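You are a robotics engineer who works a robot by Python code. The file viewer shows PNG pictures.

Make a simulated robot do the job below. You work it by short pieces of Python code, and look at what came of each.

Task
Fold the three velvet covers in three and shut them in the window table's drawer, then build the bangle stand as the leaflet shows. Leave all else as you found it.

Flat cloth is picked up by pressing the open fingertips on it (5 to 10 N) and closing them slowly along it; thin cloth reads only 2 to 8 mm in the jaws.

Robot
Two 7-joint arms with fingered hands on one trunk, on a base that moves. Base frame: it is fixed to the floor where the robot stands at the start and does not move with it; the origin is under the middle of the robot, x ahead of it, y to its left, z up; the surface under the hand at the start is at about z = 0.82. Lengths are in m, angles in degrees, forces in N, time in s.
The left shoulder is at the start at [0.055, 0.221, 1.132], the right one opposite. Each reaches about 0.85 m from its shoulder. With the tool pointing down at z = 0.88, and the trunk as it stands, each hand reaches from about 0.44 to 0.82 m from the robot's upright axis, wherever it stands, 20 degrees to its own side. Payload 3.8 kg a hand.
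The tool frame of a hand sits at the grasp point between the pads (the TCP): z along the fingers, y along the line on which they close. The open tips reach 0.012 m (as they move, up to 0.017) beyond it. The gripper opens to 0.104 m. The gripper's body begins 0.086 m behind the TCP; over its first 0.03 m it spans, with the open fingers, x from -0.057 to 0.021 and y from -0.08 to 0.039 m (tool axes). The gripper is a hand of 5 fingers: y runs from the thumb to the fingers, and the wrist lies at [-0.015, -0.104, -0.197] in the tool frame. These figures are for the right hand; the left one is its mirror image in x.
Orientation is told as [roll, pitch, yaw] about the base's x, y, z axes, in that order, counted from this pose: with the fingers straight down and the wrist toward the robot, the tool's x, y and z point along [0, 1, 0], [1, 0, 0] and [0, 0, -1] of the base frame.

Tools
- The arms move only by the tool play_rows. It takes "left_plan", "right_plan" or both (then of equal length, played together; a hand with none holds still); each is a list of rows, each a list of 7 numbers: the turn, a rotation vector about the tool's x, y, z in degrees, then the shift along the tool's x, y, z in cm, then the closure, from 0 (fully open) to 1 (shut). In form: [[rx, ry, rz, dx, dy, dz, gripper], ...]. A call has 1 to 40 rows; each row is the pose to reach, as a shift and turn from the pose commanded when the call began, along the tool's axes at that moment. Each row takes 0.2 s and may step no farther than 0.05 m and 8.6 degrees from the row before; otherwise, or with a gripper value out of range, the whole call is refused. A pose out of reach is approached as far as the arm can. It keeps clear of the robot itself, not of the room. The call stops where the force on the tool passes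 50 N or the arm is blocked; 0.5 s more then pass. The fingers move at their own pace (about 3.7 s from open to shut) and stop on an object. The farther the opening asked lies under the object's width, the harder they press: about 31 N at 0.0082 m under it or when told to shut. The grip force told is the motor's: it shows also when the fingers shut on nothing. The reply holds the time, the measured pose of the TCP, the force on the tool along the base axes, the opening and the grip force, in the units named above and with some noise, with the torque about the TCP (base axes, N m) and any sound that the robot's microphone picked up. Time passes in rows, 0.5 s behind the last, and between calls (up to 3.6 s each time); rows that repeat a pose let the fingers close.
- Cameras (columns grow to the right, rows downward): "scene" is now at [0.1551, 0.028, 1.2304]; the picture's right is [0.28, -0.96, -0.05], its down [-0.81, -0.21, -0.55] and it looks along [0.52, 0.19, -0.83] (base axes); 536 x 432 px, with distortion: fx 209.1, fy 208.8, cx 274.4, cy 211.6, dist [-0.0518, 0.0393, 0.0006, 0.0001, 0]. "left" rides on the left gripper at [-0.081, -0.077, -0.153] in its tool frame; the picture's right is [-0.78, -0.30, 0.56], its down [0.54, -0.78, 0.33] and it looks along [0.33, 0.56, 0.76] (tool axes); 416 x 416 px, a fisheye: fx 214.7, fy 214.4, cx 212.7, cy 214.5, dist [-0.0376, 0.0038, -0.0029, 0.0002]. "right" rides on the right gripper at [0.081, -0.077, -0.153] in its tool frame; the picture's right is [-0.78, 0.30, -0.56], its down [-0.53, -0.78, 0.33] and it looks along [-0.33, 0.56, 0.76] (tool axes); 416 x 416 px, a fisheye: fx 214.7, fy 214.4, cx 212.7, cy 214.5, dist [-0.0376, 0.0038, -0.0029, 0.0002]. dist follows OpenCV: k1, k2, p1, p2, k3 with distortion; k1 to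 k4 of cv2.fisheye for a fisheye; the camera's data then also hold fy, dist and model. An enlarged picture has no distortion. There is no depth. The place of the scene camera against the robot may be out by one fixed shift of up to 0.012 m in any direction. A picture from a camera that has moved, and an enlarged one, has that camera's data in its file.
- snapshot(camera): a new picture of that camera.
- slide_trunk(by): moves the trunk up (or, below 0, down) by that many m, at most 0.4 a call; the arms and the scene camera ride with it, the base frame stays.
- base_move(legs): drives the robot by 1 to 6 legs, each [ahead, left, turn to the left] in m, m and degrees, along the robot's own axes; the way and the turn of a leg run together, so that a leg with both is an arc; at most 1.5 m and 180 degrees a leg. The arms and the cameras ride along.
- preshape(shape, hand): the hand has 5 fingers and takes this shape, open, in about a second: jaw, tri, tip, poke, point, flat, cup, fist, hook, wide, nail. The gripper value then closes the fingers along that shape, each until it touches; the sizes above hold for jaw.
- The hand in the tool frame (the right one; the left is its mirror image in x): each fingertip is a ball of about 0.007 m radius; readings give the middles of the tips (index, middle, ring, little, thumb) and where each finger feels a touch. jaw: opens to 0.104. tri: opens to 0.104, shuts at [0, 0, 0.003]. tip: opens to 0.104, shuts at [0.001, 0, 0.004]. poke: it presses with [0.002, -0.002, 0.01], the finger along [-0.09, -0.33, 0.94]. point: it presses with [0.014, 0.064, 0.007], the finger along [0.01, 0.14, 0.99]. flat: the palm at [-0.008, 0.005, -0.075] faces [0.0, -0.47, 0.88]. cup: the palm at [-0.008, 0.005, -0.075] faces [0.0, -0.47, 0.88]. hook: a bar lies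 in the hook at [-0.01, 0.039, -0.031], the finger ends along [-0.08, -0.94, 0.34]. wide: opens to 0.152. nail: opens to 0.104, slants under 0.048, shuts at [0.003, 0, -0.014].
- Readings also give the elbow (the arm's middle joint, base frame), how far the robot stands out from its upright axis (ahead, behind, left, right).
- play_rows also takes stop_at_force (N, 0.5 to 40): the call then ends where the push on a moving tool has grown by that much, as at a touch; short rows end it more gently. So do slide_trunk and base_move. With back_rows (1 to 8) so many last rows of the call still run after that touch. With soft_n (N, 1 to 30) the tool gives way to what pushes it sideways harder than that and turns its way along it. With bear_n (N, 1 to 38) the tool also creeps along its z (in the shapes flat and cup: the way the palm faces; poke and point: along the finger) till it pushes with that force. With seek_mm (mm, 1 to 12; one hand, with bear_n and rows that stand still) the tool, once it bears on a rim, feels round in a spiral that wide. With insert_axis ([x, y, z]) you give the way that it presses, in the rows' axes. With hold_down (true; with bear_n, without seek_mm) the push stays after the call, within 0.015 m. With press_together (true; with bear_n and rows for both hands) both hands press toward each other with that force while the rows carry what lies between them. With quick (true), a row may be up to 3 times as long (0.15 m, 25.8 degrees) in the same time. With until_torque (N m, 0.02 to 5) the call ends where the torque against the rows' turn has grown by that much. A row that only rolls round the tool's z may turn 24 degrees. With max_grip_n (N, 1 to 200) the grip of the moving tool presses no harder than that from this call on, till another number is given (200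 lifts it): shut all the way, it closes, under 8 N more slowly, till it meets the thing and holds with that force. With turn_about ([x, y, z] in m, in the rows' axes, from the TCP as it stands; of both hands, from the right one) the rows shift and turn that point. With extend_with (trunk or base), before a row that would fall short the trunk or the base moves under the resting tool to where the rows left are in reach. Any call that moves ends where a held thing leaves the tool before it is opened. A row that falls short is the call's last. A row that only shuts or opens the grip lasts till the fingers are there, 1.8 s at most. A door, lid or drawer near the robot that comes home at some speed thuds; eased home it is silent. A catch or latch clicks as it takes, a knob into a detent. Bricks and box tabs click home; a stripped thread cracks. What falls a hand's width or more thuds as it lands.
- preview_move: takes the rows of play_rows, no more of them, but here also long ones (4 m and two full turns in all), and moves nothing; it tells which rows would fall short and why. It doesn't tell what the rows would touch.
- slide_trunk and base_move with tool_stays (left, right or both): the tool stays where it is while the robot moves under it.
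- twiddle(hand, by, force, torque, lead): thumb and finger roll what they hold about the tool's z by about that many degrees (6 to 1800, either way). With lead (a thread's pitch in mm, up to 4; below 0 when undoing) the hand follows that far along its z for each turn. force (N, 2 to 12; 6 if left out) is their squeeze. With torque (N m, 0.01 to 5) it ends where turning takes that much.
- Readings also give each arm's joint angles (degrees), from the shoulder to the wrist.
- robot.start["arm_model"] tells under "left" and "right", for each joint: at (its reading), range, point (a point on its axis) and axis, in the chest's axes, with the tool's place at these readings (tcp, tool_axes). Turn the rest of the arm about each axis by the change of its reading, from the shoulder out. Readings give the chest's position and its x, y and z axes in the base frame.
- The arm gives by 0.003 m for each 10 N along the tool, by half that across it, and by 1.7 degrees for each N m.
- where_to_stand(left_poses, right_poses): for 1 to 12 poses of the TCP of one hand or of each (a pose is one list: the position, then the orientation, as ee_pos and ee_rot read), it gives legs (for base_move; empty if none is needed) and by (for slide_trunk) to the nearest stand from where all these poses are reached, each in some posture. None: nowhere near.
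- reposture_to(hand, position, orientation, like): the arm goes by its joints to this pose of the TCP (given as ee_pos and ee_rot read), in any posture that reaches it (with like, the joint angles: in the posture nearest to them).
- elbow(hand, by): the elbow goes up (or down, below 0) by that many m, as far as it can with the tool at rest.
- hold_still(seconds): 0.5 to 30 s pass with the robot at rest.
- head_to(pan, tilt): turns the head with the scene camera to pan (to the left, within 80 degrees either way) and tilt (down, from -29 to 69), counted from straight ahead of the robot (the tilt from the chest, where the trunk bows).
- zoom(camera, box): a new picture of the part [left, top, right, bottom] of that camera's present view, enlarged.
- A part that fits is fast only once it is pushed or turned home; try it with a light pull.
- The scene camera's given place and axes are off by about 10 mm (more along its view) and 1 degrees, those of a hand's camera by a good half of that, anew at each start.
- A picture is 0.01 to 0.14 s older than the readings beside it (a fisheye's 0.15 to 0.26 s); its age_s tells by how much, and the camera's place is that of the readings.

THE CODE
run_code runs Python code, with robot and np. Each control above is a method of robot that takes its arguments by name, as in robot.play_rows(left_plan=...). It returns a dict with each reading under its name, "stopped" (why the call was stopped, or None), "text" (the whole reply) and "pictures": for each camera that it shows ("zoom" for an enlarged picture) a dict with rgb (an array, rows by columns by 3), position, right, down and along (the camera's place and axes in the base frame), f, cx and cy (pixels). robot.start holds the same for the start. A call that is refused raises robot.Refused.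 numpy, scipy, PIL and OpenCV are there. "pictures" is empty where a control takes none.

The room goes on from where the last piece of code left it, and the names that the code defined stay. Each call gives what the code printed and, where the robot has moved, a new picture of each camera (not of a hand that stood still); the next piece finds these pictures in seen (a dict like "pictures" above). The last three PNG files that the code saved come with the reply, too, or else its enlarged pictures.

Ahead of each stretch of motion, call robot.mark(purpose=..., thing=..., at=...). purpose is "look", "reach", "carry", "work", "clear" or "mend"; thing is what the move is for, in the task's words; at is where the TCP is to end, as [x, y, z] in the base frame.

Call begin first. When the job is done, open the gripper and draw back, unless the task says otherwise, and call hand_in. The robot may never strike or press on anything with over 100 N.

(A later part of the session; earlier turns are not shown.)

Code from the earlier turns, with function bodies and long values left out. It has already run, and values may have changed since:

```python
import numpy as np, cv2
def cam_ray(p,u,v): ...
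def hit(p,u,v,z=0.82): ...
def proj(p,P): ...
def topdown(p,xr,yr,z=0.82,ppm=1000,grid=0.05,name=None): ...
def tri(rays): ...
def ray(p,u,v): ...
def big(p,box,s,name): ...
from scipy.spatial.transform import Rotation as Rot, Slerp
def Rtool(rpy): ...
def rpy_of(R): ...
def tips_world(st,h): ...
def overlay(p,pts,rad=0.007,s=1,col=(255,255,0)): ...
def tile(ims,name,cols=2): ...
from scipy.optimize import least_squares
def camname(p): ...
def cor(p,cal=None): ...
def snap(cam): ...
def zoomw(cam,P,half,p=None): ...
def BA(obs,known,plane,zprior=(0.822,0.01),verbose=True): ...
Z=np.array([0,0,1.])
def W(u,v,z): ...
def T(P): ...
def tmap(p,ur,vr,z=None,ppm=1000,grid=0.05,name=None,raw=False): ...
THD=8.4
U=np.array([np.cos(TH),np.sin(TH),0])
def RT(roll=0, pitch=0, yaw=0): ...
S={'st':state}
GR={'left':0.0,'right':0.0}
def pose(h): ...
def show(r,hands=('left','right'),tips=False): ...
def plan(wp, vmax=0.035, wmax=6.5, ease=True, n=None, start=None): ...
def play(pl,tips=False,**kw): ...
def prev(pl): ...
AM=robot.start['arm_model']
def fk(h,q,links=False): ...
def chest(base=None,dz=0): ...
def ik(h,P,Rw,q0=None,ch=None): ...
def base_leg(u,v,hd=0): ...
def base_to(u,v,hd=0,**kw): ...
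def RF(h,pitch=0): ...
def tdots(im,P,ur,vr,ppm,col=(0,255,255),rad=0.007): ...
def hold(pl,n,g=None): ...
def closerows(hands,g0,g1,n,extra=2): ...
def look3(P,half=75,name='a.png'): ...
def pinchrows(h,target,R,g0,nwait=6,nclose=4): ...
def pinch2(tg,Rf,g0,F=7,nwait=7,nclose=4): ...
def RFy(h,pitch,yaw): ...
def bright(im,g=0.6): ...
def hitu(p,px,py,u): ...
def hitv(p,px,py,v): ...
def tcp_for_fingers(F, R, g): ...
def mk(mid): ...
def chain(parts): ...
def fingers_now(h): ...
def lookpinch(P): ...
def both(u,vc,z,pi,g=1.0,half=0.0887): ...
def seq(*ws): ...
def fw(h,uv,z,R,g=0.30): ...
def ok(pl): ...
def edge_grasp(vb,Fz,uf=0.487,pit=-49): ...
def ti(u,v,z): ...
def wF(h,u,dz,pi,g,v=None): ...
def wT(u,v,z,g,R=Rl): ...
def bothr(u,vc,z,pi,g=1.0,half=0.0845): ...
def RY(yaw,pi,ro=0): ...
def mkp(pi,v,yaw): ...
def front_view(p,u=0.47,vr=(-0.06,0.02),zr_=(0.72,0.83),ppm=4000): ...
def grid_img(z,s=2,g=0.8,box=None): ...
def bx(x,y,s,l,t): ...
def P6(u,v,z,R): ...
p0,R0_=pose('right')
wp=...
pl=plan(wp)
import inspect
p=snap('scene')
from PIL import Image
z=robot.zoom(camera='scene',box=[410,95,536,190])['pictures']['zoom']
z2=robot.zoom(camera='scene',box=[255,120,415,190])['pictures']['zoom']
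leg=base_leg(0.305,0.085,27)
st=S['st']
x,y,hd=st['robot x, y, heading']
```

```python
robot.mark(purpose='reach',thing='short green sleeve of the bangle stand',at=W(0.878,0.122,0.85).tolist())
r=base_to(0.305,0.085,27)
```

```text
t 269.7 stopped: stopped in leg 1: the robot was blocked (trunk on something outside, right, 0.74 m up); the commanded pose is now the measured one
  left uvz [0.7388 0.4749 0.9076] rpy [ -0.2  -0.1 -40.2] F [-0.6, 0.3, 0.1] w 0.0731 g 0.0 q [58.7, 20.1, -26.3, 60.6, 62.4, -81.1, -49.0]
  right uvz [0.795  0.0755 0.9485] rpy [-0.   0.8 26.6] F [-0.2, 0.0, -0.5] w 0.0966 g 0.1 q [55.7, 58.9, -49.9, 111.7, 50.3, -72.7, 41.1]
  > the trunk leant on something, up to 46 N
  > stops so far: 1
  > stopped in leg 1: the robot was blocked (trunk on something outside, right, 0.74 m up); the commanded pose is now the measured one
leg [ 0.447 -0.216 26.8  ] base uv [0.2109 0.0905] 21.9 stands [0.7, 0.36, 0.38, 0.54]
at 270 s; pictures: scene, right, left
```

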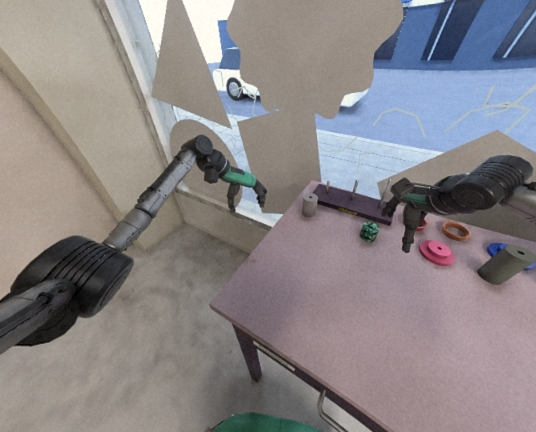

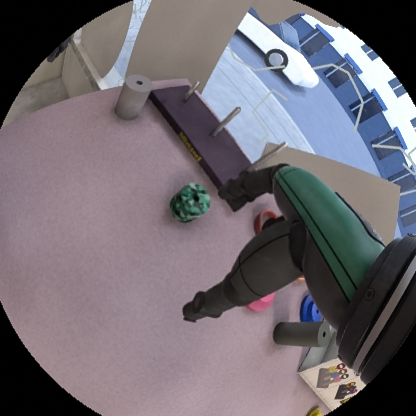

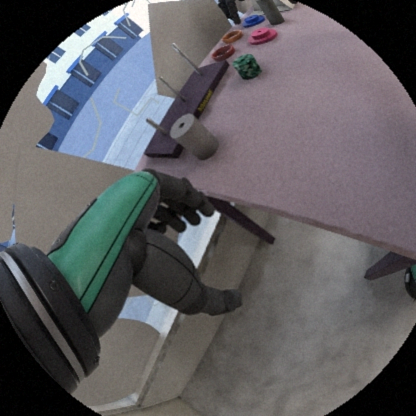

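```python
P_bump={c:dict(seen[c],cam=c) for c in seen}
robot.mark(purpose='look',thing='room between the trunk and the window table',at=pose('right')[0].tolist())
r=robot.head_to(pan=-15,tilt=66); show(r)
p=snap('scene'); P_down=p
Image.fromarray(bright(p['rgb'],1.3) if False else p['rgb']).resize((1340,1080),Image.LANCZOS).save('sc.png')
print(r['text'])
print(T(p['position']))
```

```text
t 272.2 stopped: None
  left uvz [0.7391 0.4748 0.9074] rpy [ -0.1  -0.  -40.2] F [-0.6, 0.1, 0.1] w 0.0731 g 0.1 q [58.7, 20.1, -26.3, 60.6, 62.4, -81.1, -49.0]
  right uvz [0.7953 0.0754 0.9483] rpy [-0.   0.8 26.6] F [0.0, 0.1, -0.4] w 0.0966 g 0.0 q [55.7, 58.9, -49.9, 111.7, 50.3, -72.7, 41.1]
  > stops so far: 1
clock: 272.2
left_ee_pos: [0.6618, 0.5777, 0.9074]
left_ee_rot: [-0.1, -0.1, -31.8]
left_contact_force: [-0.6, 0.1, 0.1]
left_moment: [-0.01, -0.06, 0.02]
left_grip_width: 0.0731
left_grasp_force: 0.1
left_shape: jaw
left_fingertips: [[-0.006, 0.0444, 0.0039], [0.011, 0.0441, 0.003], [0.0278, 0.0442, -0.0003], [0.0421, 0.0452, -0.0129], [-0.0007, -0.044, 0.0033]]
left_joint angles: [58.7, 20.1, -26.3, 60.6, 62.4, -81.1, -49.0]
left_elbow: [0.2811, 0.526, 1.041]
right_ee_pos: [0.7757, 0.1908, 0.9483]
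right_ee_rot: [0.3, 0.7, 35.0]
right_contact_force: [0.0, 0.1, -0.4]
right_moment: [-0.01, -0.03, 0.0]
right_grip_width: 0.0966
right_grasp_force: 0.0
right_shape: tri
right_fingertips: [[0.0094, 0.0579, 0.0034], [-0.009, 0.0595, 0.0044], [-0.0243, -0.0072, -0.0556], [-0.0378, -0.0079, -0.0623], [0.0, -0.0599, 0.0022]]
right_joint angles: [55.7, 58.9, -49.9, 111.7, 50.3, -72.7, 41.1]
right_elbow: [0.5879, -0.186, 1.0928]
trunk travel left (down, up): [-0.263, 0.193]
robot x, y, heading: [0.1954, 0.1203, 30.3]
stands out: [0.7, 0.36, 0.38, 0.54]
chest position: [0.1981, 0.1179, 1.1916]
chest axes: [[0.8573, 0.5052, -0.0993], [-0.5077, 0.8615, 0.0], [0.0856, 0.0504, 0.9951]]
head pan, tilt: [-14.9, 65.9]
stops so far: 1
[0.3184 0.1108 1.2676]
at 273 s; pictures: scene, sc.png
```

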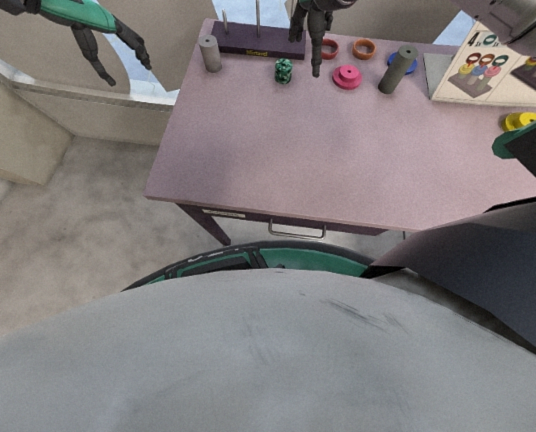

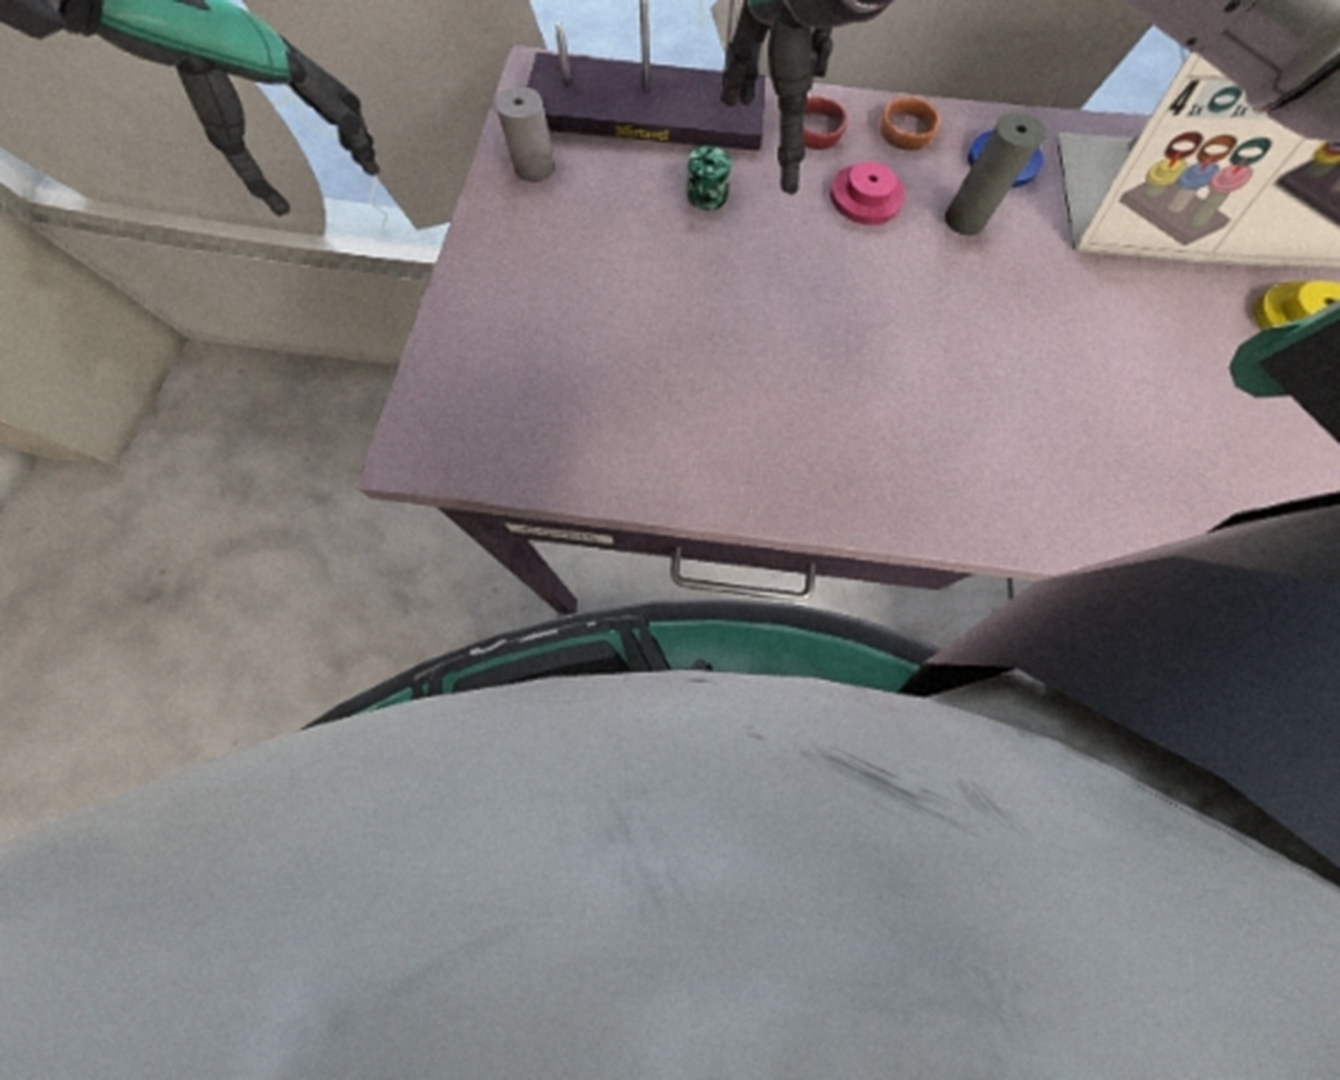

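```python
pl_=snap('left')
z=robot.zoom(camera='left',box=[316,200,416,320])['pictures']['zoom']; z['cam']='left'; Zl=z
print(z['rgb'].shape)
def g(im,gam=0.6): return (255*(im/255.)**gam).astype(np.uint8)
im=overlay(cor(z),[W(0.436,-0.03,0.749),W(0.436,0.10,0.749),W(0.47,0.40,0.821),W(0.47,0.2,0.821),W(0.47,0,0.821),W(0.47,-0.4,0.821)],0.005,s=2)
Image.fromarray(g(im)).save('l.png')
pts=[W(1.009,0.309,0.901),W(1.014,0.214,0.930),W(1.020,0.119,0.959),W(0.878,0.122,0.865),W(0.890,0.328,0.895),W(0.891,-0.180,0.924),W(0.902,-0.065,0.849),W(0.997,-0.231,0.849),W(0.785,-0.524,0.849),W(1.022,0.003,0.837),W(1.04,-0.11,0.837),W(0.436,-0.03,0.749),W(0.436,0.10,0.749),W(0.47,0.40,0.821),W(0.47,0,0.821)]
Image.fromarray(overlay(cor(P_down),pts,0.006,s=2.5)).save('sc.png')
print(T(pl_['position']))
for h in ['left','right']:
    print(h,AM[h]['range'])
```

```text
(416, 416, 3)
[0.629  0.4626 1.0604]
left [[-66.0, 170.0], [-23.0, 147.0], [-147.0, 147.0], [2.0, 144.0], [-164.0, 164.0], [-115.0, 115.0], [-172.0, 172.0]]
right [[-66.0, 170.0], [-23.0, 147.0], [-147.0, 147.0], [2.0, 144.0], [-164.0, 164.0], [-115.0, 115.0], [-172.0, 172.0]]
at 275 s; pictures: l.png, sc.png
```

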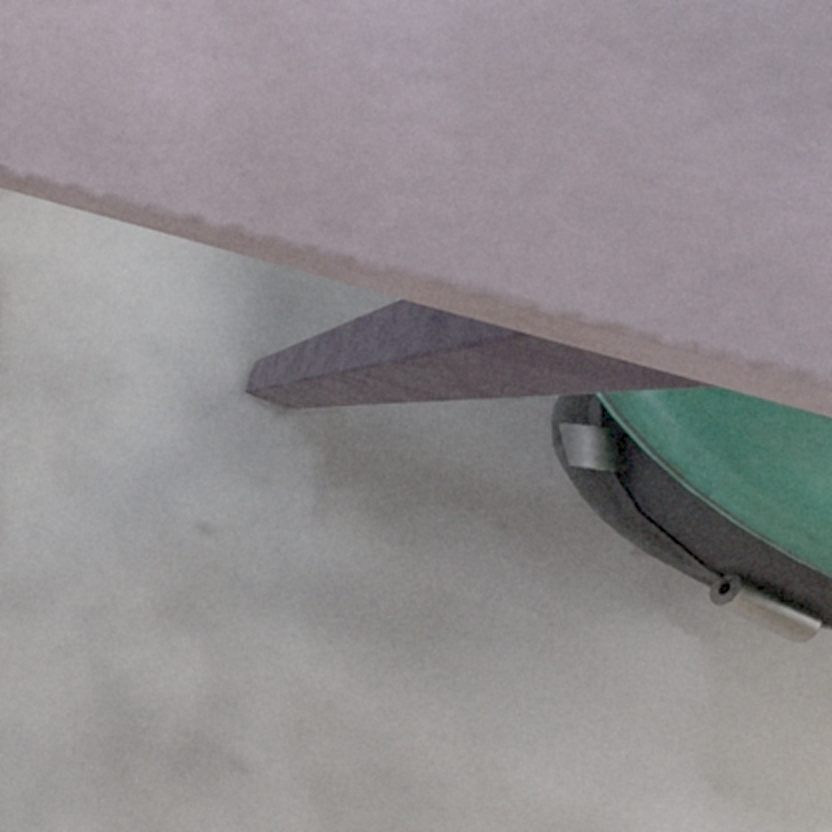

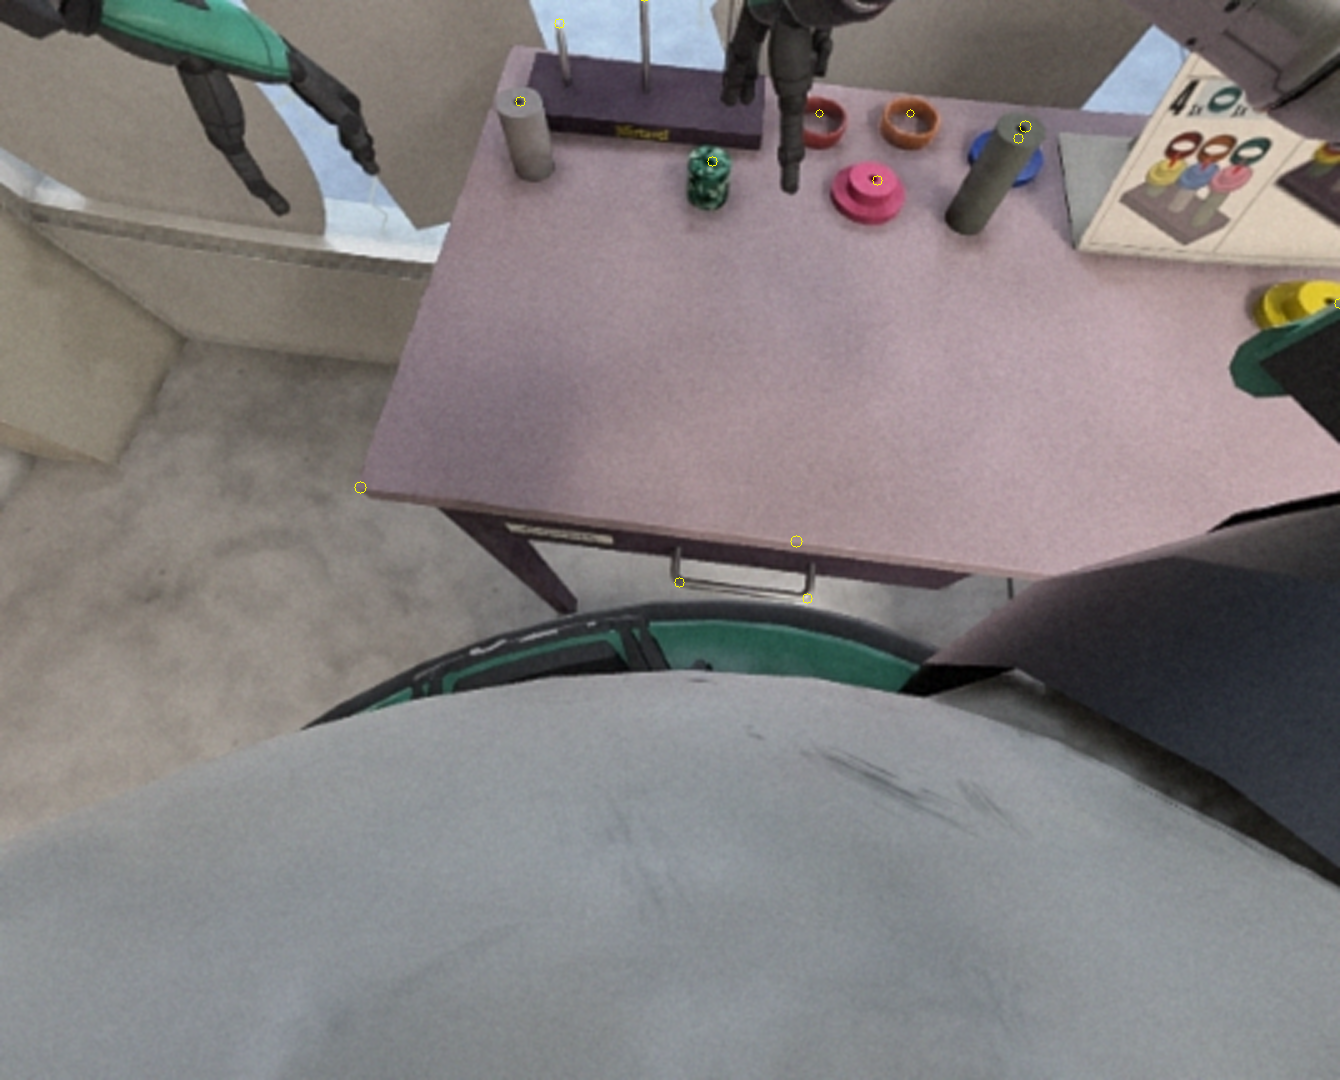

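```python
def ispic(x): return isinstance(x,dict) and 'rgb' in x
pics={}
for k,v in list(globals().items()):
    if ispic(v): pics[k]=v
    elif isinstance(v,dict):
        for k2,v2 in v.items():
            if ispic(v2): pics[f'{k}.{k2}']=v2
            elif isinstance(v2,dict):
                for k3,v3 in v2.items():
                    if ispic(v3): pics[f'{k}.{k2}.{k3}']=v3
    elif isinstance(v,(list,tuple)):
        for i,v2 in enumerate(v):
            if ispic(v2): pics[f'{k}[{i}]']=v2
print(len(pics))
for k,v in pics.items(): print(k,v['rgb'].shape,np.round(T(v['position']),2),np.round(T(v['along']),2),round(v['f']))
print({k:v for k,v in robot.start.items() if k not in ('pictures','arm_model','text')})
```

```text
Traceback (most recent call last):
  File "code117", line 7, in <module>
    for k2,v2 in v.items():
                 ~~~~~~~^^
RuntimeError: dictionary changed size during iteration
at 275 s; pictures: none, as the robot has not moved
```

```python
def listpics():
    out={}
    for k,v in list(globals().items()):
        if k=='pics': continue
        if ispic(v): out[k]=v
        elif isinstance(v,dict):
            for k2,v2 in list(v.items()):
                if ispic(v2): out[f'{k}.{k2}']=v2
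                elif isinstance(v2,dict):
                    for k3,v3 in list(v2.items()):
                        if ispic(v3): out[f'{k}.{k2}.{k3}']=v3
        elif isinstance(v,(list,tuple)):
            for i,v2 in enumerate(v):
                if ispic(v2): out[f'{k}[{i}]']=v2
    return out
pics=listpics()
print(len(pics))
for k,v in pics.items():
    if 'position' in v: print(k,v['rgb'].shape[:2],np.round(T(v['position']),2),np.round(T(v['along']),2),round(v['f']))
print({k:v for k,v in robot.start.items() if k not in ('pictures','arm_model','text')})
print(AM['right'])
```

```text
0.75] 536
v.zgr (416, 416) [0.23 0.16 1.02] [ 0.66 -0.19 -0.73] 388
v.za (416, 416) [0.24 0.03 0.84] [ 0.92 -0.19 -0.34] 444
v.zb (416, 416) [0.28 0.28 0.88] [ 0.98  0.16 -0.09] 1052
v.zd (416, 416) [0.28 0.22 0.88] [ 0.98 -0.19 -0.11] 1311
v.Lc (416, 416) [0.27 0.09 0.94] [ 0.93  0.16 -0.34] 215
v.ze (416, 416) [0.28 0.29 0.86] [ 0.98  0.19 -0.11] 609
v.Rc (416, 416) [0.27 0.04 0.94] [ 0.92 -0.2  -0.34] 215
v.z4 (416, 416) [0.2  0.12 1.01] [ 0.76  0.16 -0.63] 1126
v.z5 (416, 416) [0.2  0.02 1.01] [ 0.75 -0.19 -0.64] 974
v.z6 (434, 536) [0.   0.21 1.25] [ 0.71  0.13 -0.69] 2785
v.pl_ (416, 416) [0.63 0.46 1.06] [ 0.64 -0.11 -0.76] 215
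v.P_bump.scene (432, 536) [0.35 0.16 1.31] [ 0.64  0.4  -0.65] 209
v.P_bump.right (416, 416) [0.69 0.11 1.1 ] [ 0.64 -0.05 -0.77] 215
v.P_bump.left (416, 416) [0.63 0.46 1.06] [ 0.64 -0.11 -0.76] 215
v.P_down (432, 536) [0.32 0.11 1.27] [ 0.32  0.02 -0.95] 209
v.Zl (416, 416) [0.63 0.46 1.06] [ 0.64 -0.11 -0.76] 320
v.pics.seen.scene (432, 536) [0.32 0.11 1.27] [ 0.32  0.02 -0.95] 209
z1 (416, 416) [0.2  0.02 1.01] [ 0.75 -0.19 -0.64] 1147
z2 (434, 536) [-0.02  0.21  1.31] [ 0.75  0.13 -0.65] 689
z3 (434, 536) [0.   0.21 1.25] [ 0.71  0.13 -0.69] 2718
z (416, 416) [0.63 0.46 1.06] [ 0.64 -0.11 -0.76] 320
p (432, 536) [0.32 0.11 1.27] [ 0.32  0.02 -0.95] 209
sc1 (432, 536) [ 0.17 -0.06  1.27] [ 0.75 -0.35 -0.56] 209
sc0 (432, 536) [0.16 0.01 1.23] [ 0.54  0.12 -0.83] 209
L0 (416, 416) [0.43 0.24 1.  ] [ 0.6   0.25 -0.76] 215
R0 (416, 416) [ 0.5  -0.04  1.06] [ 0.5  -0.41 -0.76] 215
sc2 (432, 536) [ 0.1  -0.1   1.24] [ 0.15 -0.64 -0.75] 209
sc3 (432, 536) [ 0.18 -0.01  1.25] [ 0.72  0.02 -0.69] 209
zA (434, 536) [ 0.18 -0.01  1.25] [ 0.72  0.02 -0.69] 688
zB (434, 536) [ 0.18 -0.01  1.25] [ 0.72  0.02 -0.69] 692
zC (434, 536) [ 0.18 -0.01  1.25] [ 0.72  0.02 -0.69] 788
Ls (416, 416) [0.43 0.24 1.  ] [ 0.6   0.25 -0.76] 215
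Rs (416, 416) [ 0.5  -0.04  1.06] [ 0.5  -0.41 -0.76] 215
zL1 (416, 416) [0.43 0.24 1.  ] [ 0.6   0.25 -0.76] 198
zL2 (416, 416) [0.43 0.24 1.  ] [ 0.6   0.25 -0.76] 326
zR1 (416, 416) [ 0.5  -0.04  1.06] [ 0.5  -0.41 -0.76] 201
zs1 (434, 536) [ 0.18 -0.01  1.25] [ 0.72  0.02 -0.69] 1213
zs2 (434, 536) [-0.    0.21  1.25] [ 0.71  0.13 -0.69] 1562
zl (416, 416) [0.2  0.12 1.01] [ 0.76  0.16 -0.63] 871
zr (416, 416) [ 0.29 -0.04  0.82] [ 0.95 -0.25 -0.18] 1030
zc (416, 416) [0.28 0.28 0.88] [ 0.98  0.16 -0.09] 783
sc4 (432, 536) [0.19 0.26 1.25] [ 0.71  0.13 -0.69] 209
R4 (416, 416) [0.52 0.28 1.06] [ 0.56 -0.33 -0.76] 215
zR4 (416, 416) [0.52 0.28 1.06] [ 0.56 -0.33 -0.76] 277
R5 (416, 416) [0.64 0.22 1.01] [ 0.6  -0.19 -0.78] 215
L5 (416, 416) [0.64 0.3  1.01] [ 0.6   0.19 -0.77] 215
sc5 (432, 536) [0.19 0.27 1.25] [ 0.71  0.13 -0.69] 209
zR5 (416, 416) [0.64 0.22 1.01] [ 0.6  -0.19 -0.78] 170
zL5 (416, 416) [0.64 0.3  1.01] [ 0.6   0.19 -0.77] 159
zs (434, 536) [-0.    0.21  1.25] [ 0.71  0.13 -0.69] 2480
Ra (416, 416) [ 0.46 -0.31  1.07] [ 0.68 -0.19 -0.71] 215
La (416, 416) [ 0.26 -0.05  0.83] [ 0.93  0.33 -0.16] 215
sa (432, 536) [0.   0.08 1.25] [ 0.71  0.13 -0.69] 209
zo (416, 416) [ 0.65 -0.29  0.99] [ 0.61  0.19 -0.77] 611
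zo2 (416, 416) [ 0.64 -0.36  0.99] [ 0.63 -0.19 -0.75] 602
zo3 (434, 536) [ 0.2  -0.26  1.25] [ 0.71  0.13 -0.69] 2751
zo4 (416, 416) [ 0.64 -0.36  0.99] [ 0.63 -0.19 -0.75] 1418
zsR (434, 536) [ 0.2  -0.02  1.25] [ 0.71  0.12 -0.69] 1719
zsL (434, 536) [ 0.2  -0.02  1.25] [ 0.71  0.12 -0.69] 1744
zrR (416, 416) [ 0.57 -0.08  1.08] [ 0.73 -0.19 -0.66] 647
zlL (416, 416) [ 0.58 -0.01  1.06] [ 0.73  0.19 -0.66] 624
sc6 (432, 536) [ 0.2  -0.26  1.25] [ 0.71  0.13 -0.69] 209
R6 (416, 416) [ 0.46 -0.31  1.07] [ 0.68 -0.19 -0.71] 215
L6 (416, 416) [ 0.48 -0.22  1.08] [ 0.68  0.19 -0.71] 215
z6a (434, 536) [ 0.2  -0.26  1.25] [ 0.71  0.13 -0.69] 1385
z6b (416, 416) [ 0.46 -0.31  1.07] [ 0.68 -0.19 -0.71] 569
z6c (416, 416) [ 0.48 -0.22  1.08] [ 0.68  0.19 -0.71] 781
z6d (434, 536) [ 0.2  -0.26  1.25] [ 0.71  0.13 -0.69] 758
sc7 (432, 536) [ 0.2  -0.26  1.25] [ 0.71  0.13 -0.69] 209
z7a (434, 536) [ 0.2  -0.26  1.25] [ 0.71  0.13 -0.69] 1214
z7b (434, 536) [ 0.2  -0.26  1.25] [ 0.71  0.13 -0.69] 1230
z7c (434, 536) [ 0.2  -0.26  1.25] [ 0.71  0.13 -0.69] 847
zh1 (434, 536) [-0.03 -0.22  1.25] [ 0.71  0.13 -0.69] 1582
zh2 (416, 416) [ 0.29 -0.05  0.8 ] [ 0.93  0.33 -0.16] 924
zh3 (416, 416) [ 0.2  -0.33  1.06] [ 0.73 -0.19 -0.65] 246
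zd1 (434, 536) [-0.02 -0.22  1.25] [ 0.71  0.13 -0.7 ] 1840
zd2 (434, 536) [-0.02 -0.22  1.25] [ 0.71  0.13 -0.7 ] 1866
zd3 (434, 536) [-0.02 -0.22  1.25] [ 0.71  0.13 -0.7 ] 1816
zd4 (434, 536) [-0.02 -0.22  1.25] [ 0.71  0.13 -0.7 ] 1382
zf (416, 416) [0.28 0.22 0.88] [ 0.98 -0.19 -0.11] 571
ze1 (434, 536) [0.   0.08 1.25] [ 0.71  0.13 -0.69] 2531
ze2 (434, 536) [0.   0.08 1.25] [ 0.71  0.13 -0.69] 1374
ze3 (434, 536) [0.   0.08 1.25] [ 0.71  0.13 -0.69] 1370
zg (434, 536) [0.   0.21 1.25] [ 0.71  0.13 -0.69] 1010
zgl (416, 416) [0.28 0.26 1.04] [ 0.64  0.19 -0.75] 536
zgr (416, 416) [0.23 0.16 1.02] [ 0.66 -0.19 -0.73] 388
za (416, 416) [0.24 0.03 0.84] [ 0.92 -0.19 -0.34] 444
zb (416, 416) [0.28 0.28 0.88] [ 0.98  0.16 -0.09] 1052
zd (416, 416) [0.28 0.22 0.88] [ 0.98 -0.19 -0.11] 1311
Lc (416, 416) [0.27 0.09 0.94] [ 0.93  0.16 -0.34] 215
ze (416, 416) [0.28 0.29 0.86] [ 0.98  0.19 -0.11] 609
Rc (416, 416) [0.27 0.04 0.94] [ 0.92 -0.2  -0.34] 215
z4 (416, 416) [0.2  0.12 1.01] [ 0.76  0.16 -0.63] 1126
z5 (416, 416) [0.2  0.02 1.01] [ 0.75 -0.19 -0.64] 974
z6 (434, 536) [0.   0.21 1.25] [ 0.71  0.13 -0.69] 2785
pl_ (416, 416) [0.63 0.46 1.06] [ 0.64 -0.11 -0.76] 215
P_bump.scene (432, 536) [0.35 0.16 1.31] [ 0.64  0.4  -0.65] 209
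P_bump.right (416, 416) [0.69 0.11 1.1 ] [ 0.64 -0.05 -0.77] 215
P_bump.left (416, 416) [0.63 0.46 1.06] [ 0.64 -0.11 -0.76] 215
P_down (432, 536) [0.32 0.11 1.27] [ 0.32  0.02 -0.95] 209
Zl (416, 416) [0.63 0.46 1.06] [ 0.64 -0.11 -0.76] 320
v2 (432, 536) [0.32 0.11 1.27] [ 0.32  0.02 -0.95] 209
{'stopped': None, 'clock': 0.0, 'left_ee_pos': [0.463, 0.3786, 0.8472], 'left_ee_rot': [-0.2, -0.4, 0.2], 'left_contact_force': [0.0, 0.0, 0.0], 'left_moment': [0.0, 0.0, 0.0], 'left_grip_width': 0.1036, 'left_grasp_force': 0.0, 'left_shape': 'jaw', 'left_fingertips': [[-0.0053, 0.0584, 0.0035], [0.0106, 0.0586, 0.0044], [0.0278, 0.0591, 0.0], [0.0431, 0.0574, -0.0188], [0.0001, -0.0583, 0.0025]], 'left_joint angles': [-1.2, 47.2, 16.6, 120.8, 45.1, -75.3, 12.7], 'left_elbow': [0.0491, 0.441, 0.9379], 'right_ee_pos': [0.5785, -0.0474, 0.9033], 'right_ee_rot': [0.0, 0.1, 0.2], 'right_contact_force': [0.0, 0.0, 0.0], 'right_moment': [0.0, 0.0, 0.0], 'right_grip_width': 0.1036, 'right_grasp_force': 0.0, 'right_shape': 'jaw', 'right_fingertips': [[0.0061, 0.0581, 0.0031], [-0.0114, 0.0587, 0.0041], [-0.0276, 0.0585, 0.0001], [-0.0421, 0.0568, -0.0189], [0.0004, -0.0588, 0.0019]], 'right_joint angles': [51.5, 10.8, -36.5, 98.8, 12.2, -96.6, 37.4], 'right_elbow': [0.2679, -0.2589, 0.9339], 'trunk travel left (down, up)': [-0.212, 0.245], 'robot x, y, heading': [0.0004, 0.0019, -0.1], 'stands out': [0.66, 0.32, 0.52, 0.33], 'chest position': [0.0159, 0.0002, 1.1383], 'chest axes': [[0.9875, 0.0, -0.1573], [0.0, 1.0, -0.0001], [0.1573, 0.0001, 0.9875]], 'head pan, tilt': [16.7, 47.8]}
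{'at': [51.48, 10.83, -36.45, 98.82, 12.17, -96.61, 37.44], 'range': [[-66.0, 170.0], [-23.0, 147.0], [-147.0, 147.0], [2.0, 144.0], [-164.0, 164.0], [-115.0, 115.0], [-172.0, 172.0]], 'point': [[0.0397, -0.1522, 0.0002], [0.0397, -0.2212, 0.0002], [0.107, -0.2377, -0.0534], [0.2816, -0.2588, -0.1618], [0.3553, -0.1981, -0.1092], [0.4586, -0.0631, 0.0351], [0.4982, -0.0629, -0.0031]], 'axis': [[0.0, -1.0, -0.0001], [-0.6226, 0.0001, -0.7826], [0.7686, -0.1878, -0.6115], [0.2517, -0.7901, 0.559], [0.4633, 0.6054, 0.6472], [0.4251, -0.7926, 0.4372], [0.7192, 0.0025, -0.6948]], 'slides': [False, False, False, False, False, False, False], 'tcp': [0.5925, -0.0476, -0.1434], 'tool_axes': [[-0.0034, 1.0, 0.0001], [0.9877, 0.0033, 0.1562], [0.1562, 0.0006, -0.9877]]}
at 275 s; pictures: none, as the robot has not moved
```

```python
for k in ['v','v2','pics']: globals().pop(k,None)
Pl=pose('left')[0]
tgt=W(0.74,0.50,0.93)
pl=plan({'left':[(tgt,RT(-12,0,-108),0.3)]})
if ok(pl):
    robot.mark(purpose='look',thing='room between the trunk and the window table',at=tgt.tolist())
    play(pl)
    pL=snap('left')
    Image.fromarray(g(pL['rgb'],0.7)).resize((1040,1040),Image.LANCZOS).save('l.png')
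```

```text
preview 13 rows: left hand would fall short: row 7, 8, 9, 10, 11, 12, 13 (row 7: the arm is stretched; short by 0.005 m and 9.0 degrees; no clear posture reaches the last pose from here; it does with the base 0.1 m ahead and 0.0 to the left and the trunk moved by -0.15; with extend_with the robot looks for a place from which the rows are in reach)
at 278 s; pictures: scene
```

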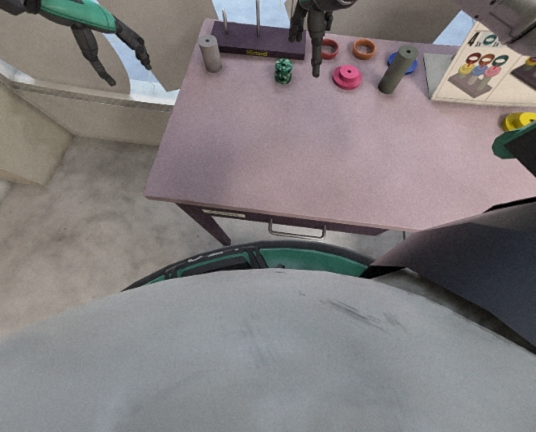

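```python
tgt=W(0.60,0.43,0.93)
pl=plan({'left':[(tgt,RT(-10,0,-100),0.3)]})
if ok(pl):
    robot.mark(purpose='look',thing='room between the trunk and the window table',at=tgt.tolist())
    play(pl)
    pL=snap('left')
    Image.fromarray(g(pL['rgb'],0.7)).resize((1040,1040),Image.LANCZOS).save('l.png')
```

```text
preview 12 rows: every row is in reach
t 283.0 stopped: None
  left uvz [0.5999 0.4296 0.9305] rpy [-10.2  -0.1 -99.8] F [-0.3, 0.1, -0.1] w 0.0731 g 0.0 q [57.2, 33.0, -37.1, 71.8, 98.6, -107.5, -90.0]
  > left joints allow a turn about the tool's z of: [90.0, -250.0]
  > stops so far: 1
at 284 s; pictures: scene, left, l.png
```

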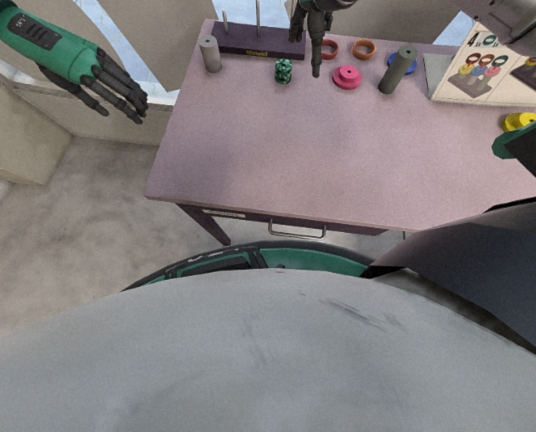

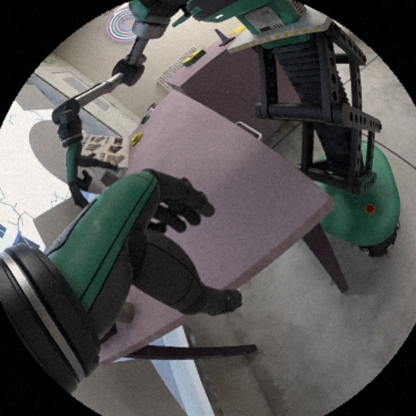

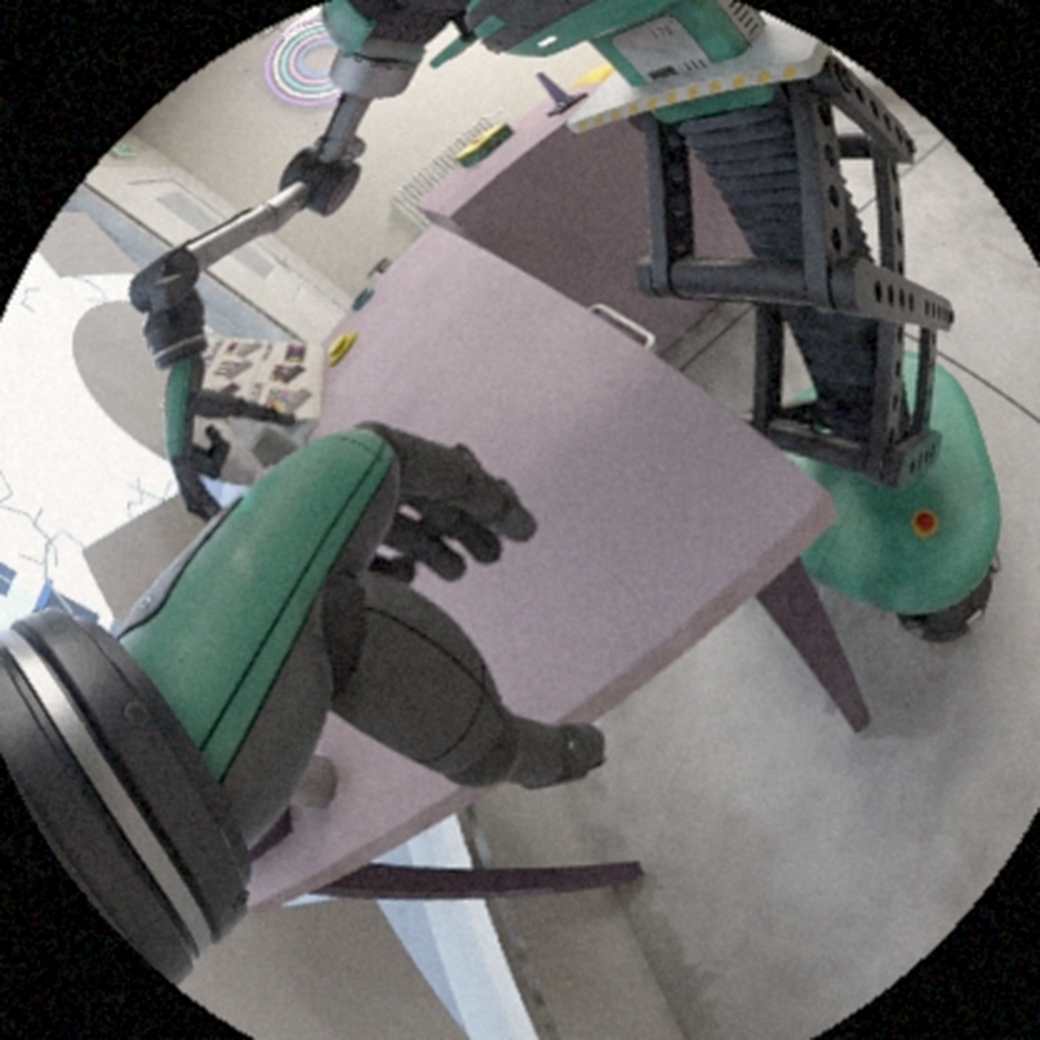

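```python
zT=robot.zoom(camera='left',box=[215,10,415,210])['pictures']['zoom']; zT['cam']='left'
im=cv2.resize(g(zT['rgb'],0.6),None,fx=2.5,fy=2.5,interpolation=cv2.INTER_CUBIC)
for k in range(0,416,20):
    cv2.putText(im,str(k),(int(k*2.5),12),cv2.FONT_HERSHEY_SIMPLEX,0.4,(255,255,0),1); cv2.putText(im,str(k),(0,int(k*2.5)+5),cv2.FONT_HERSHEY_SIMPLEX,0.4,(255,255,0),1)
Image.fromarray(im).save('l.png')
zB_=robot.zoom(camera='left',box=[280,130,416,300])['pictures']['zoom']; zB_['cam']='left'
Image.fromarray(cv2.resize(g(zB_['rgb'],0.6),None,fx=2,fy=2,interpolation=cv2.INTER_CUBIC)).save('l2.png')
print(T(pL['position']))
```

```text
[0.5332 0.5448 1.0649]
at 287 s; pictures: l.png, l2.png
```

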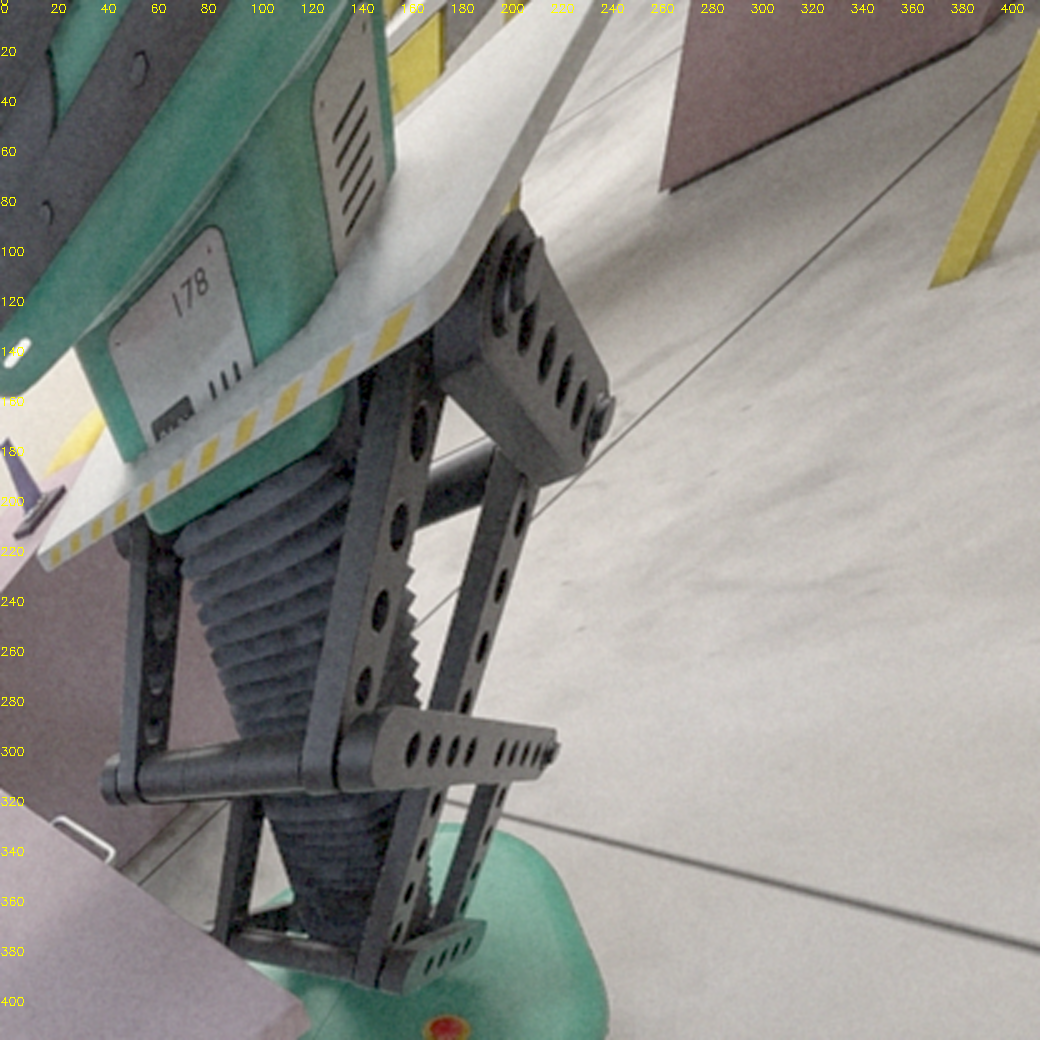

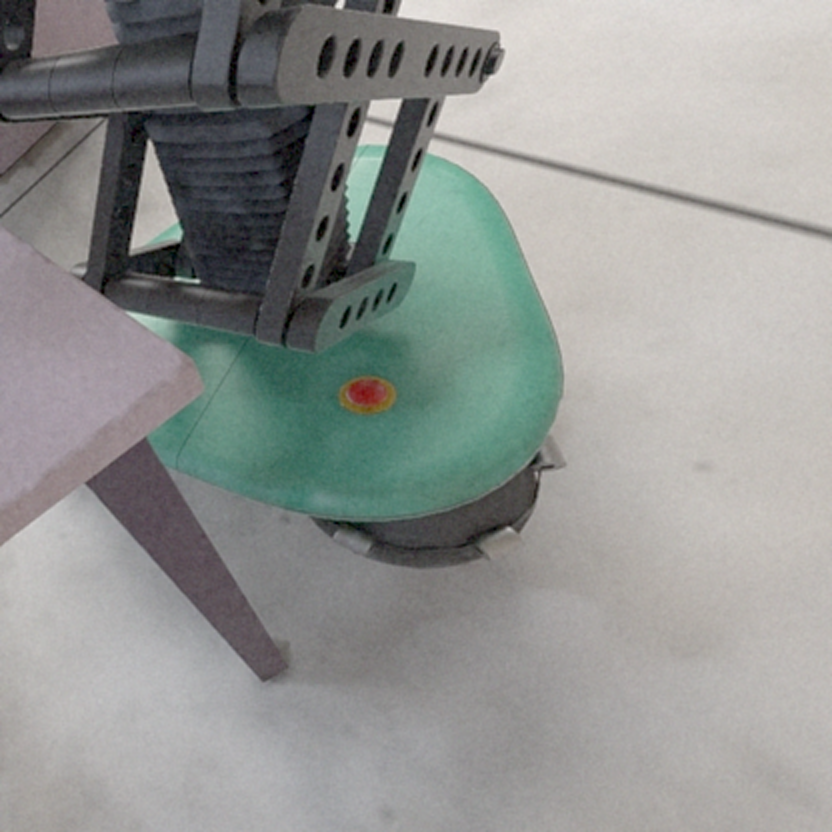

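```python
x0,y0,hd0=S['st']['robot x, y, heading']; Rb=Rot.from_euler('z',hd0,degrees=True).as_matrix(); O=np.array([x0,y0,0])
def sym(p,aR,aL):
    q=cor(p)
    def f(x):
        return np.concatenate([proj(q,O+Rb@np.array([x[0],-x[1],x[2]]))[0]-aR,proj(q,O+Rb@np.array([x[0],x[1],x[2]]))[0]-aL])
    s=least_squares(f,[0.15,0.12,0.75]); return np.round(s.x,3),np.round(s.fun,1)
k=1/2.5
print('crossbar ends',sym(zT,np.array([110,778])*k,np.array([393,747])*k))
print('upper links at knee',sym(zT,np.array([130,780])*k,np.array([322,765])*k))
print('platform',sym(zT,np.array([42,555])*k,np.array([445,270])*k))
print('foot frame',sym(zT,np.array([218,937])*k,np.array([412,972])*k))
def hit_y(p,px,y):
    q=cor(p); d=Rb.T@cam_ray(q,*px); o=Rb.T@(q['position']-O); t=(y-o[1])/d[1]; return np.round(o+t*d,3)
for y in [0.12,0.13,0.14]:
    print(y,'knee side front',hit_y(zT,np.array([378,745])*k,y),'rear',hit_y(zT,np.array([556,750])*k,y),'top side front',hit_y(zT,np.array([505,280])*k,y),'rear',hit_y(zT,np.array([600,420])*k,y))
for px in [(180,470),(300,515),(400,520),(480,495),(550,430),(563,370),(530,270),(490,195),(420,150)]:
    print(px,[np.round(Rb.T@(hit(cor(zB_),px[0]/2,px[1]/2,z)-O),3)[:2] for z in (0.25,0.35)])
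for px in [(330,540),(420,567),(500,545),(560,460)]:
    print('wheel',px,[np.round(Rb.T@(hit(cor(zB_),px[0]/2,px[1]/2,z)-O),3)[:2] for z in (0.05,0.15)])
print('leg foot',T(hit(cor(zB_),275/2,676/2,0)))
```

```text
crossbar ends (array([0.141, 0.129, 0.765]), array([ 0.1,  0.9, -0.1, -0.5]))
upper links at knee (array([0.153, 0.091, 0.769]), array([ 0.2,  1.4, -0.1, -1. ]))
platform (array([0.079, 0.137, 0.948]), array([-0.3, -0.4,  0.1,  0.2]))
foot frame (array([0.132, 0.118, 0.461]), array([-0.1,  0.3,  0. , -0.3]))
0.12 knee side front [0.14  0.12  0.766] rear [-0.184  0.12   0.443] top side front [-0.023  0.12   0.901] rear [-0.18   0.12   0.745]
0.13 knee side front [0.159 0.13  0.783] rear [-0.147  0.13   0.478] top side front [0.005 0.13  0.91 ] rear [-0.143  0.13   0.763]
0.14 knee side front [0.177 0.14  0.799] rear [-0.11   0.14   0.513] top side front [0.033 0.14  0.919] rear [-0.106  0.14   0.78 ]
(180, 470) [array([0.253, 0.   ]), array([0.28 , 0.037])]
(300, 515) [array([0.251, 0.13 ]), array([0.278, 0.151])]
(400, 520) [array([0.218, 0.203]), array([0.249, 0.215])]
(480, 495) [array([0.167, 0.243]), array([0.205, 0.25 ])]
(550, 430) [array([0.084, 0.262]), array([0.132, 0.266])]
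(563, 370) [array([0.019, 0.249]), array([0.075, 0.255])]
(530, 270) [array([-0.09 ,  0.191]), array([-0.02 ,  0.204])]
(490, 195) [array([-0.183,  0.128]), array([-0.103,  0.149])]
(420, 150) [array([-0.248,  0.044]), array([-0.159,  0.075])]
wheel (330, 540) [array([0.214, 0.131]), array([0.239, 0.147])]
wheel (420, 567) [array([0.203, 0.217]), array([0.23 , 0.225])]
wheel (500, 545) [array([0.143, 0.265]), array([0.176, 0.268])]
wheel (560, 460) [array([0.022, 0.272]), array([0.067, 0.274])]
leg foot [0.533  0.3777 0.    ]
at 287 s; pictures: none, as the robot has not moved
```

```python
PARTS={'mal':(0.878,0.122,0.852),'taupe':(0.890,0.328,0.872),'tall':(0.891,-0.180,0.896),'pink':(0.902,-0.065,0.843),'blue':(0.997,-0.231,0.843),'yellow':(0.785,-0.524,0.843),'red':(1.022,0.003,0.836),'orange':(1.040,-0.110,0.836),'teal':(0.720,-0.723,0.836),'p1':(1.009,0.309,0.945),'p1lo':(1.009,0.309,0.875),'p2':(1.014,0.214,0.995),'p3':(1.020,0.119,1.05)}
def clearance(u,v,h):
    a=np.radians(h); Rz=np.array([[np.cos(a),-np.sin(a)],[np.sin(a),np.cos(a)]])
    pts=np.array([[0.17,y] for y in np.linspace(-0.135,0.135,28)]+[[x,-0.135] for x in np.linspace(-0.17,0.17,35)])@Rz.T+[u,v]
    hv=np.clip(pts[:,1],-0.037,0.107); dh=np.hypot(np.maximum(0.431-pts[:,0],0),pts[:,1]-hv).min()
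    de=(0.47-pts[:,0]).min()
    bp=np.array([[0.27,0],[0.27,0.13],[0.24,0.22],[0.18,0.27],[0.08,0.28],[-0.1,0.21],[-0.33,0.05]]); bp=np.vstack([bp,bp*[1,-1]])
    L=Rz.T@(np.array([0.505,0.352])-[u,v]); hull=cv2.convexHull(bp.astype(np.float32)); dl=-cv2.pointPolygonTest(hull,(float(L[0]),float(L[1])),True)
    return np.round([dh,de,dl],3)
print('now',clearance(0.211,0.0905,21.9))
print('left wall corner',T(hit(cor(P_down),185/2.5,340/2.5,0)),T(hit(cor(P_down),110/2.5,465/2.5,0)),'yellow leg',T(hit(cor(zT),940/2.5,288/2.5,0)),'cab',T(hit(cor(zT),662/2.5,190/2.5,0)))
def evalstand(b,dy=5,names=None):
    ch=chest(b); sh=T(ch[0]+ch[1]@np.array([0.0397,-0.2212,0])); print('stand',b,'clear',clearance(*b),'shoulder',sh)
    for k,P in PARTS.items():
        if names and k not in names: continue
        be=np.degrees(np.arctan2(P[1]-sh[1],P[0]-sh[0])); d=np.hypot(P[1]-sh[1],P[0]-sh[0])
        q,ep,er,el=ik('right',W(*P),RT(0,0,be+dy),ch=ch)
        print('  ',k,'d %.3f be %.0f'%(d,be),'err %.1f %.1f'%(ep,er),np.round(q).astype(int),'elbow',np.round(el,2))
evalstand((0.225,0.15,48))
evalstand((0.215,-0.035,65))
```

```text
now [0.012 0.051 0.1  ]
left wall corner [1.1276 1.5887 0.    ] [0.7283 1.5998 0.    ] yellow leg [-1.3885 -0.4086  0.    ] cab [-2.1576 -1.4162  0.    ]
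stand (0.225, 0.15, 48) clear [0.047 0.031 0.067] shoulder [0.4195 0.0305 1.188 ]
   mal d 0.468 be 11 err 0.0 0.0 [ 48  99 -71 113  43 -43  75] elbow [ 0.63 -0.17  1.21]
   taupe d 0.557 be 32 err 0.0 0.0 [ 49  63 -50  93  47 -58  41] elbow [ 0.69 -0.05  1.09]
   tall d 0.516 be -24 err 0.0 0.0 [ 66 128 -95 105  59 -36  70] elbow [ 0.51 -0.24  1.26]
   pink d 0.492 be -11 err 0.0 0.0 [ 58 114 -91 107  45 -34  84] elbow [ 0.58 -0.21  1.24]
   blue d 0.634 be -24 err 0.0 0.0 [ 53 104 -93  66  90 -23  45] elbow [ 0.62 -0.19  1.21]
   yellow d 0.664 be -57 err 0.0 0.0 [  13   99 -132   53   78   26  127] elbow [ 0.62 -0.18  1.21]
   red d 0.603 be -3 err 0.0 0.0 [ 42  91 -65  76  66 -34  52] elbow [ 0.65 -0.15  1.18]
   orange d 0.636 be -13 err 0.0 0.0 [ 42  94 -72  65  81 -28  43] elbow [ 0.65 -0.16  1.19]
   teal d 0.811 be -68 err 64.3 14.9 [ -47   63 -125   11  108   24  159] elbow [ 0.52 -0.23  1.11]
   p1 d 0.652 be 25 err 0.0 0.0 [ 64  55 -47  66  53 -63  23] elbow [0.7  0.01 1.11]
   p1lo d 0.652 be 25 err 0.0 0.0 [ 59  53 -48  62  52 -55  24] elbow [0.69 0.01 1.09]
   p2 d 0.622 be 17 err 0.0 0.0 [ 60  70 -42  78  58 -68  29] elbow [ 0.69 -0.07  1.14]
   p3 d 0.607 be 8 err 0.0 0.0 [ 60  84 -41  82  65 -71  32] elbow [ 0.67 -0.12  1.18]
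stand (0.215, -0.035, 65) clear [0.022 0.061 0.203] shoulder [ 0.4359 -0.0924  1.188 ]
   mal d 0.491 be 26 err 0.0 0.0 [ 47  98 -70 108  47 -41  72] elbow [ 0.7  -0.22  1.21]
   taupe d 0.619 be 43 err 0.0 0.0 [ 54  59 -48  74  51 -56  32] elbow [ 0.71 -0.07  1.09]
   tall d 0.463 be -11 err 0.0 0.0 [ 63 137 -98 117  50 -36  83] elbow [ 0.57 -0.34  1.29]
   pink d 0.467 be 3 err 0.0 0.0 [ 62 119 -97 113  40 -36  88] elbow [ 0.64 -0.29  1.25]
   blue d 0.578 be -14 err 0.0 0.0 [  61  118 -104   85   67  -23   70] elbow [ 0.64 -0.29  1.25]
   yellow d 0.555 be -51 err 0.0 0.0 [  61  143 -134   91   45  -11  112] elbow [ 0.53 -0.35  1.3 ]
   red d 0.594 be 9 err 0.0 0.0 [ 45  97 -73  79  67 -30  58] elbow [ 0.7  -0.21  1.2 ]
   orange d 0.604 be -2 err 0.0 0.0 [ 49 104 -86  76  75 -24  59] elbow [ 0.69 -0.24  1.22]
   teal d 0.692 be -66 err 0.0 0.0 [ -56   63 -107   35  112   42  144] elbow [ 0.6  -0.33  1.12]
   p1 d 0.700 be 35 err 0.0 0.0 [ 72  50 -46  43  54 -59  12] elbow [ 0.71 -0.01  1.13]
   p1lo d 0.700 be 35 err 0.0 0.0 [ 68  47 -46  36  55 -50  10] elbow [0.7  0.01 1.1 ]
   p2 d 0.654 be 28 err 0.0 0.0 [ 62  70 -41  66  59 -66  24] elbow [ 0.73 -0.1   1.14]
   p3 d 0.621 be 20 err 0.0 0.0 [ 60  88 -43  77  68 -68  30] elbow [ 0.72 -0.18  1.19]
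at 287 s; pictures: none, as the robot has not moved
```

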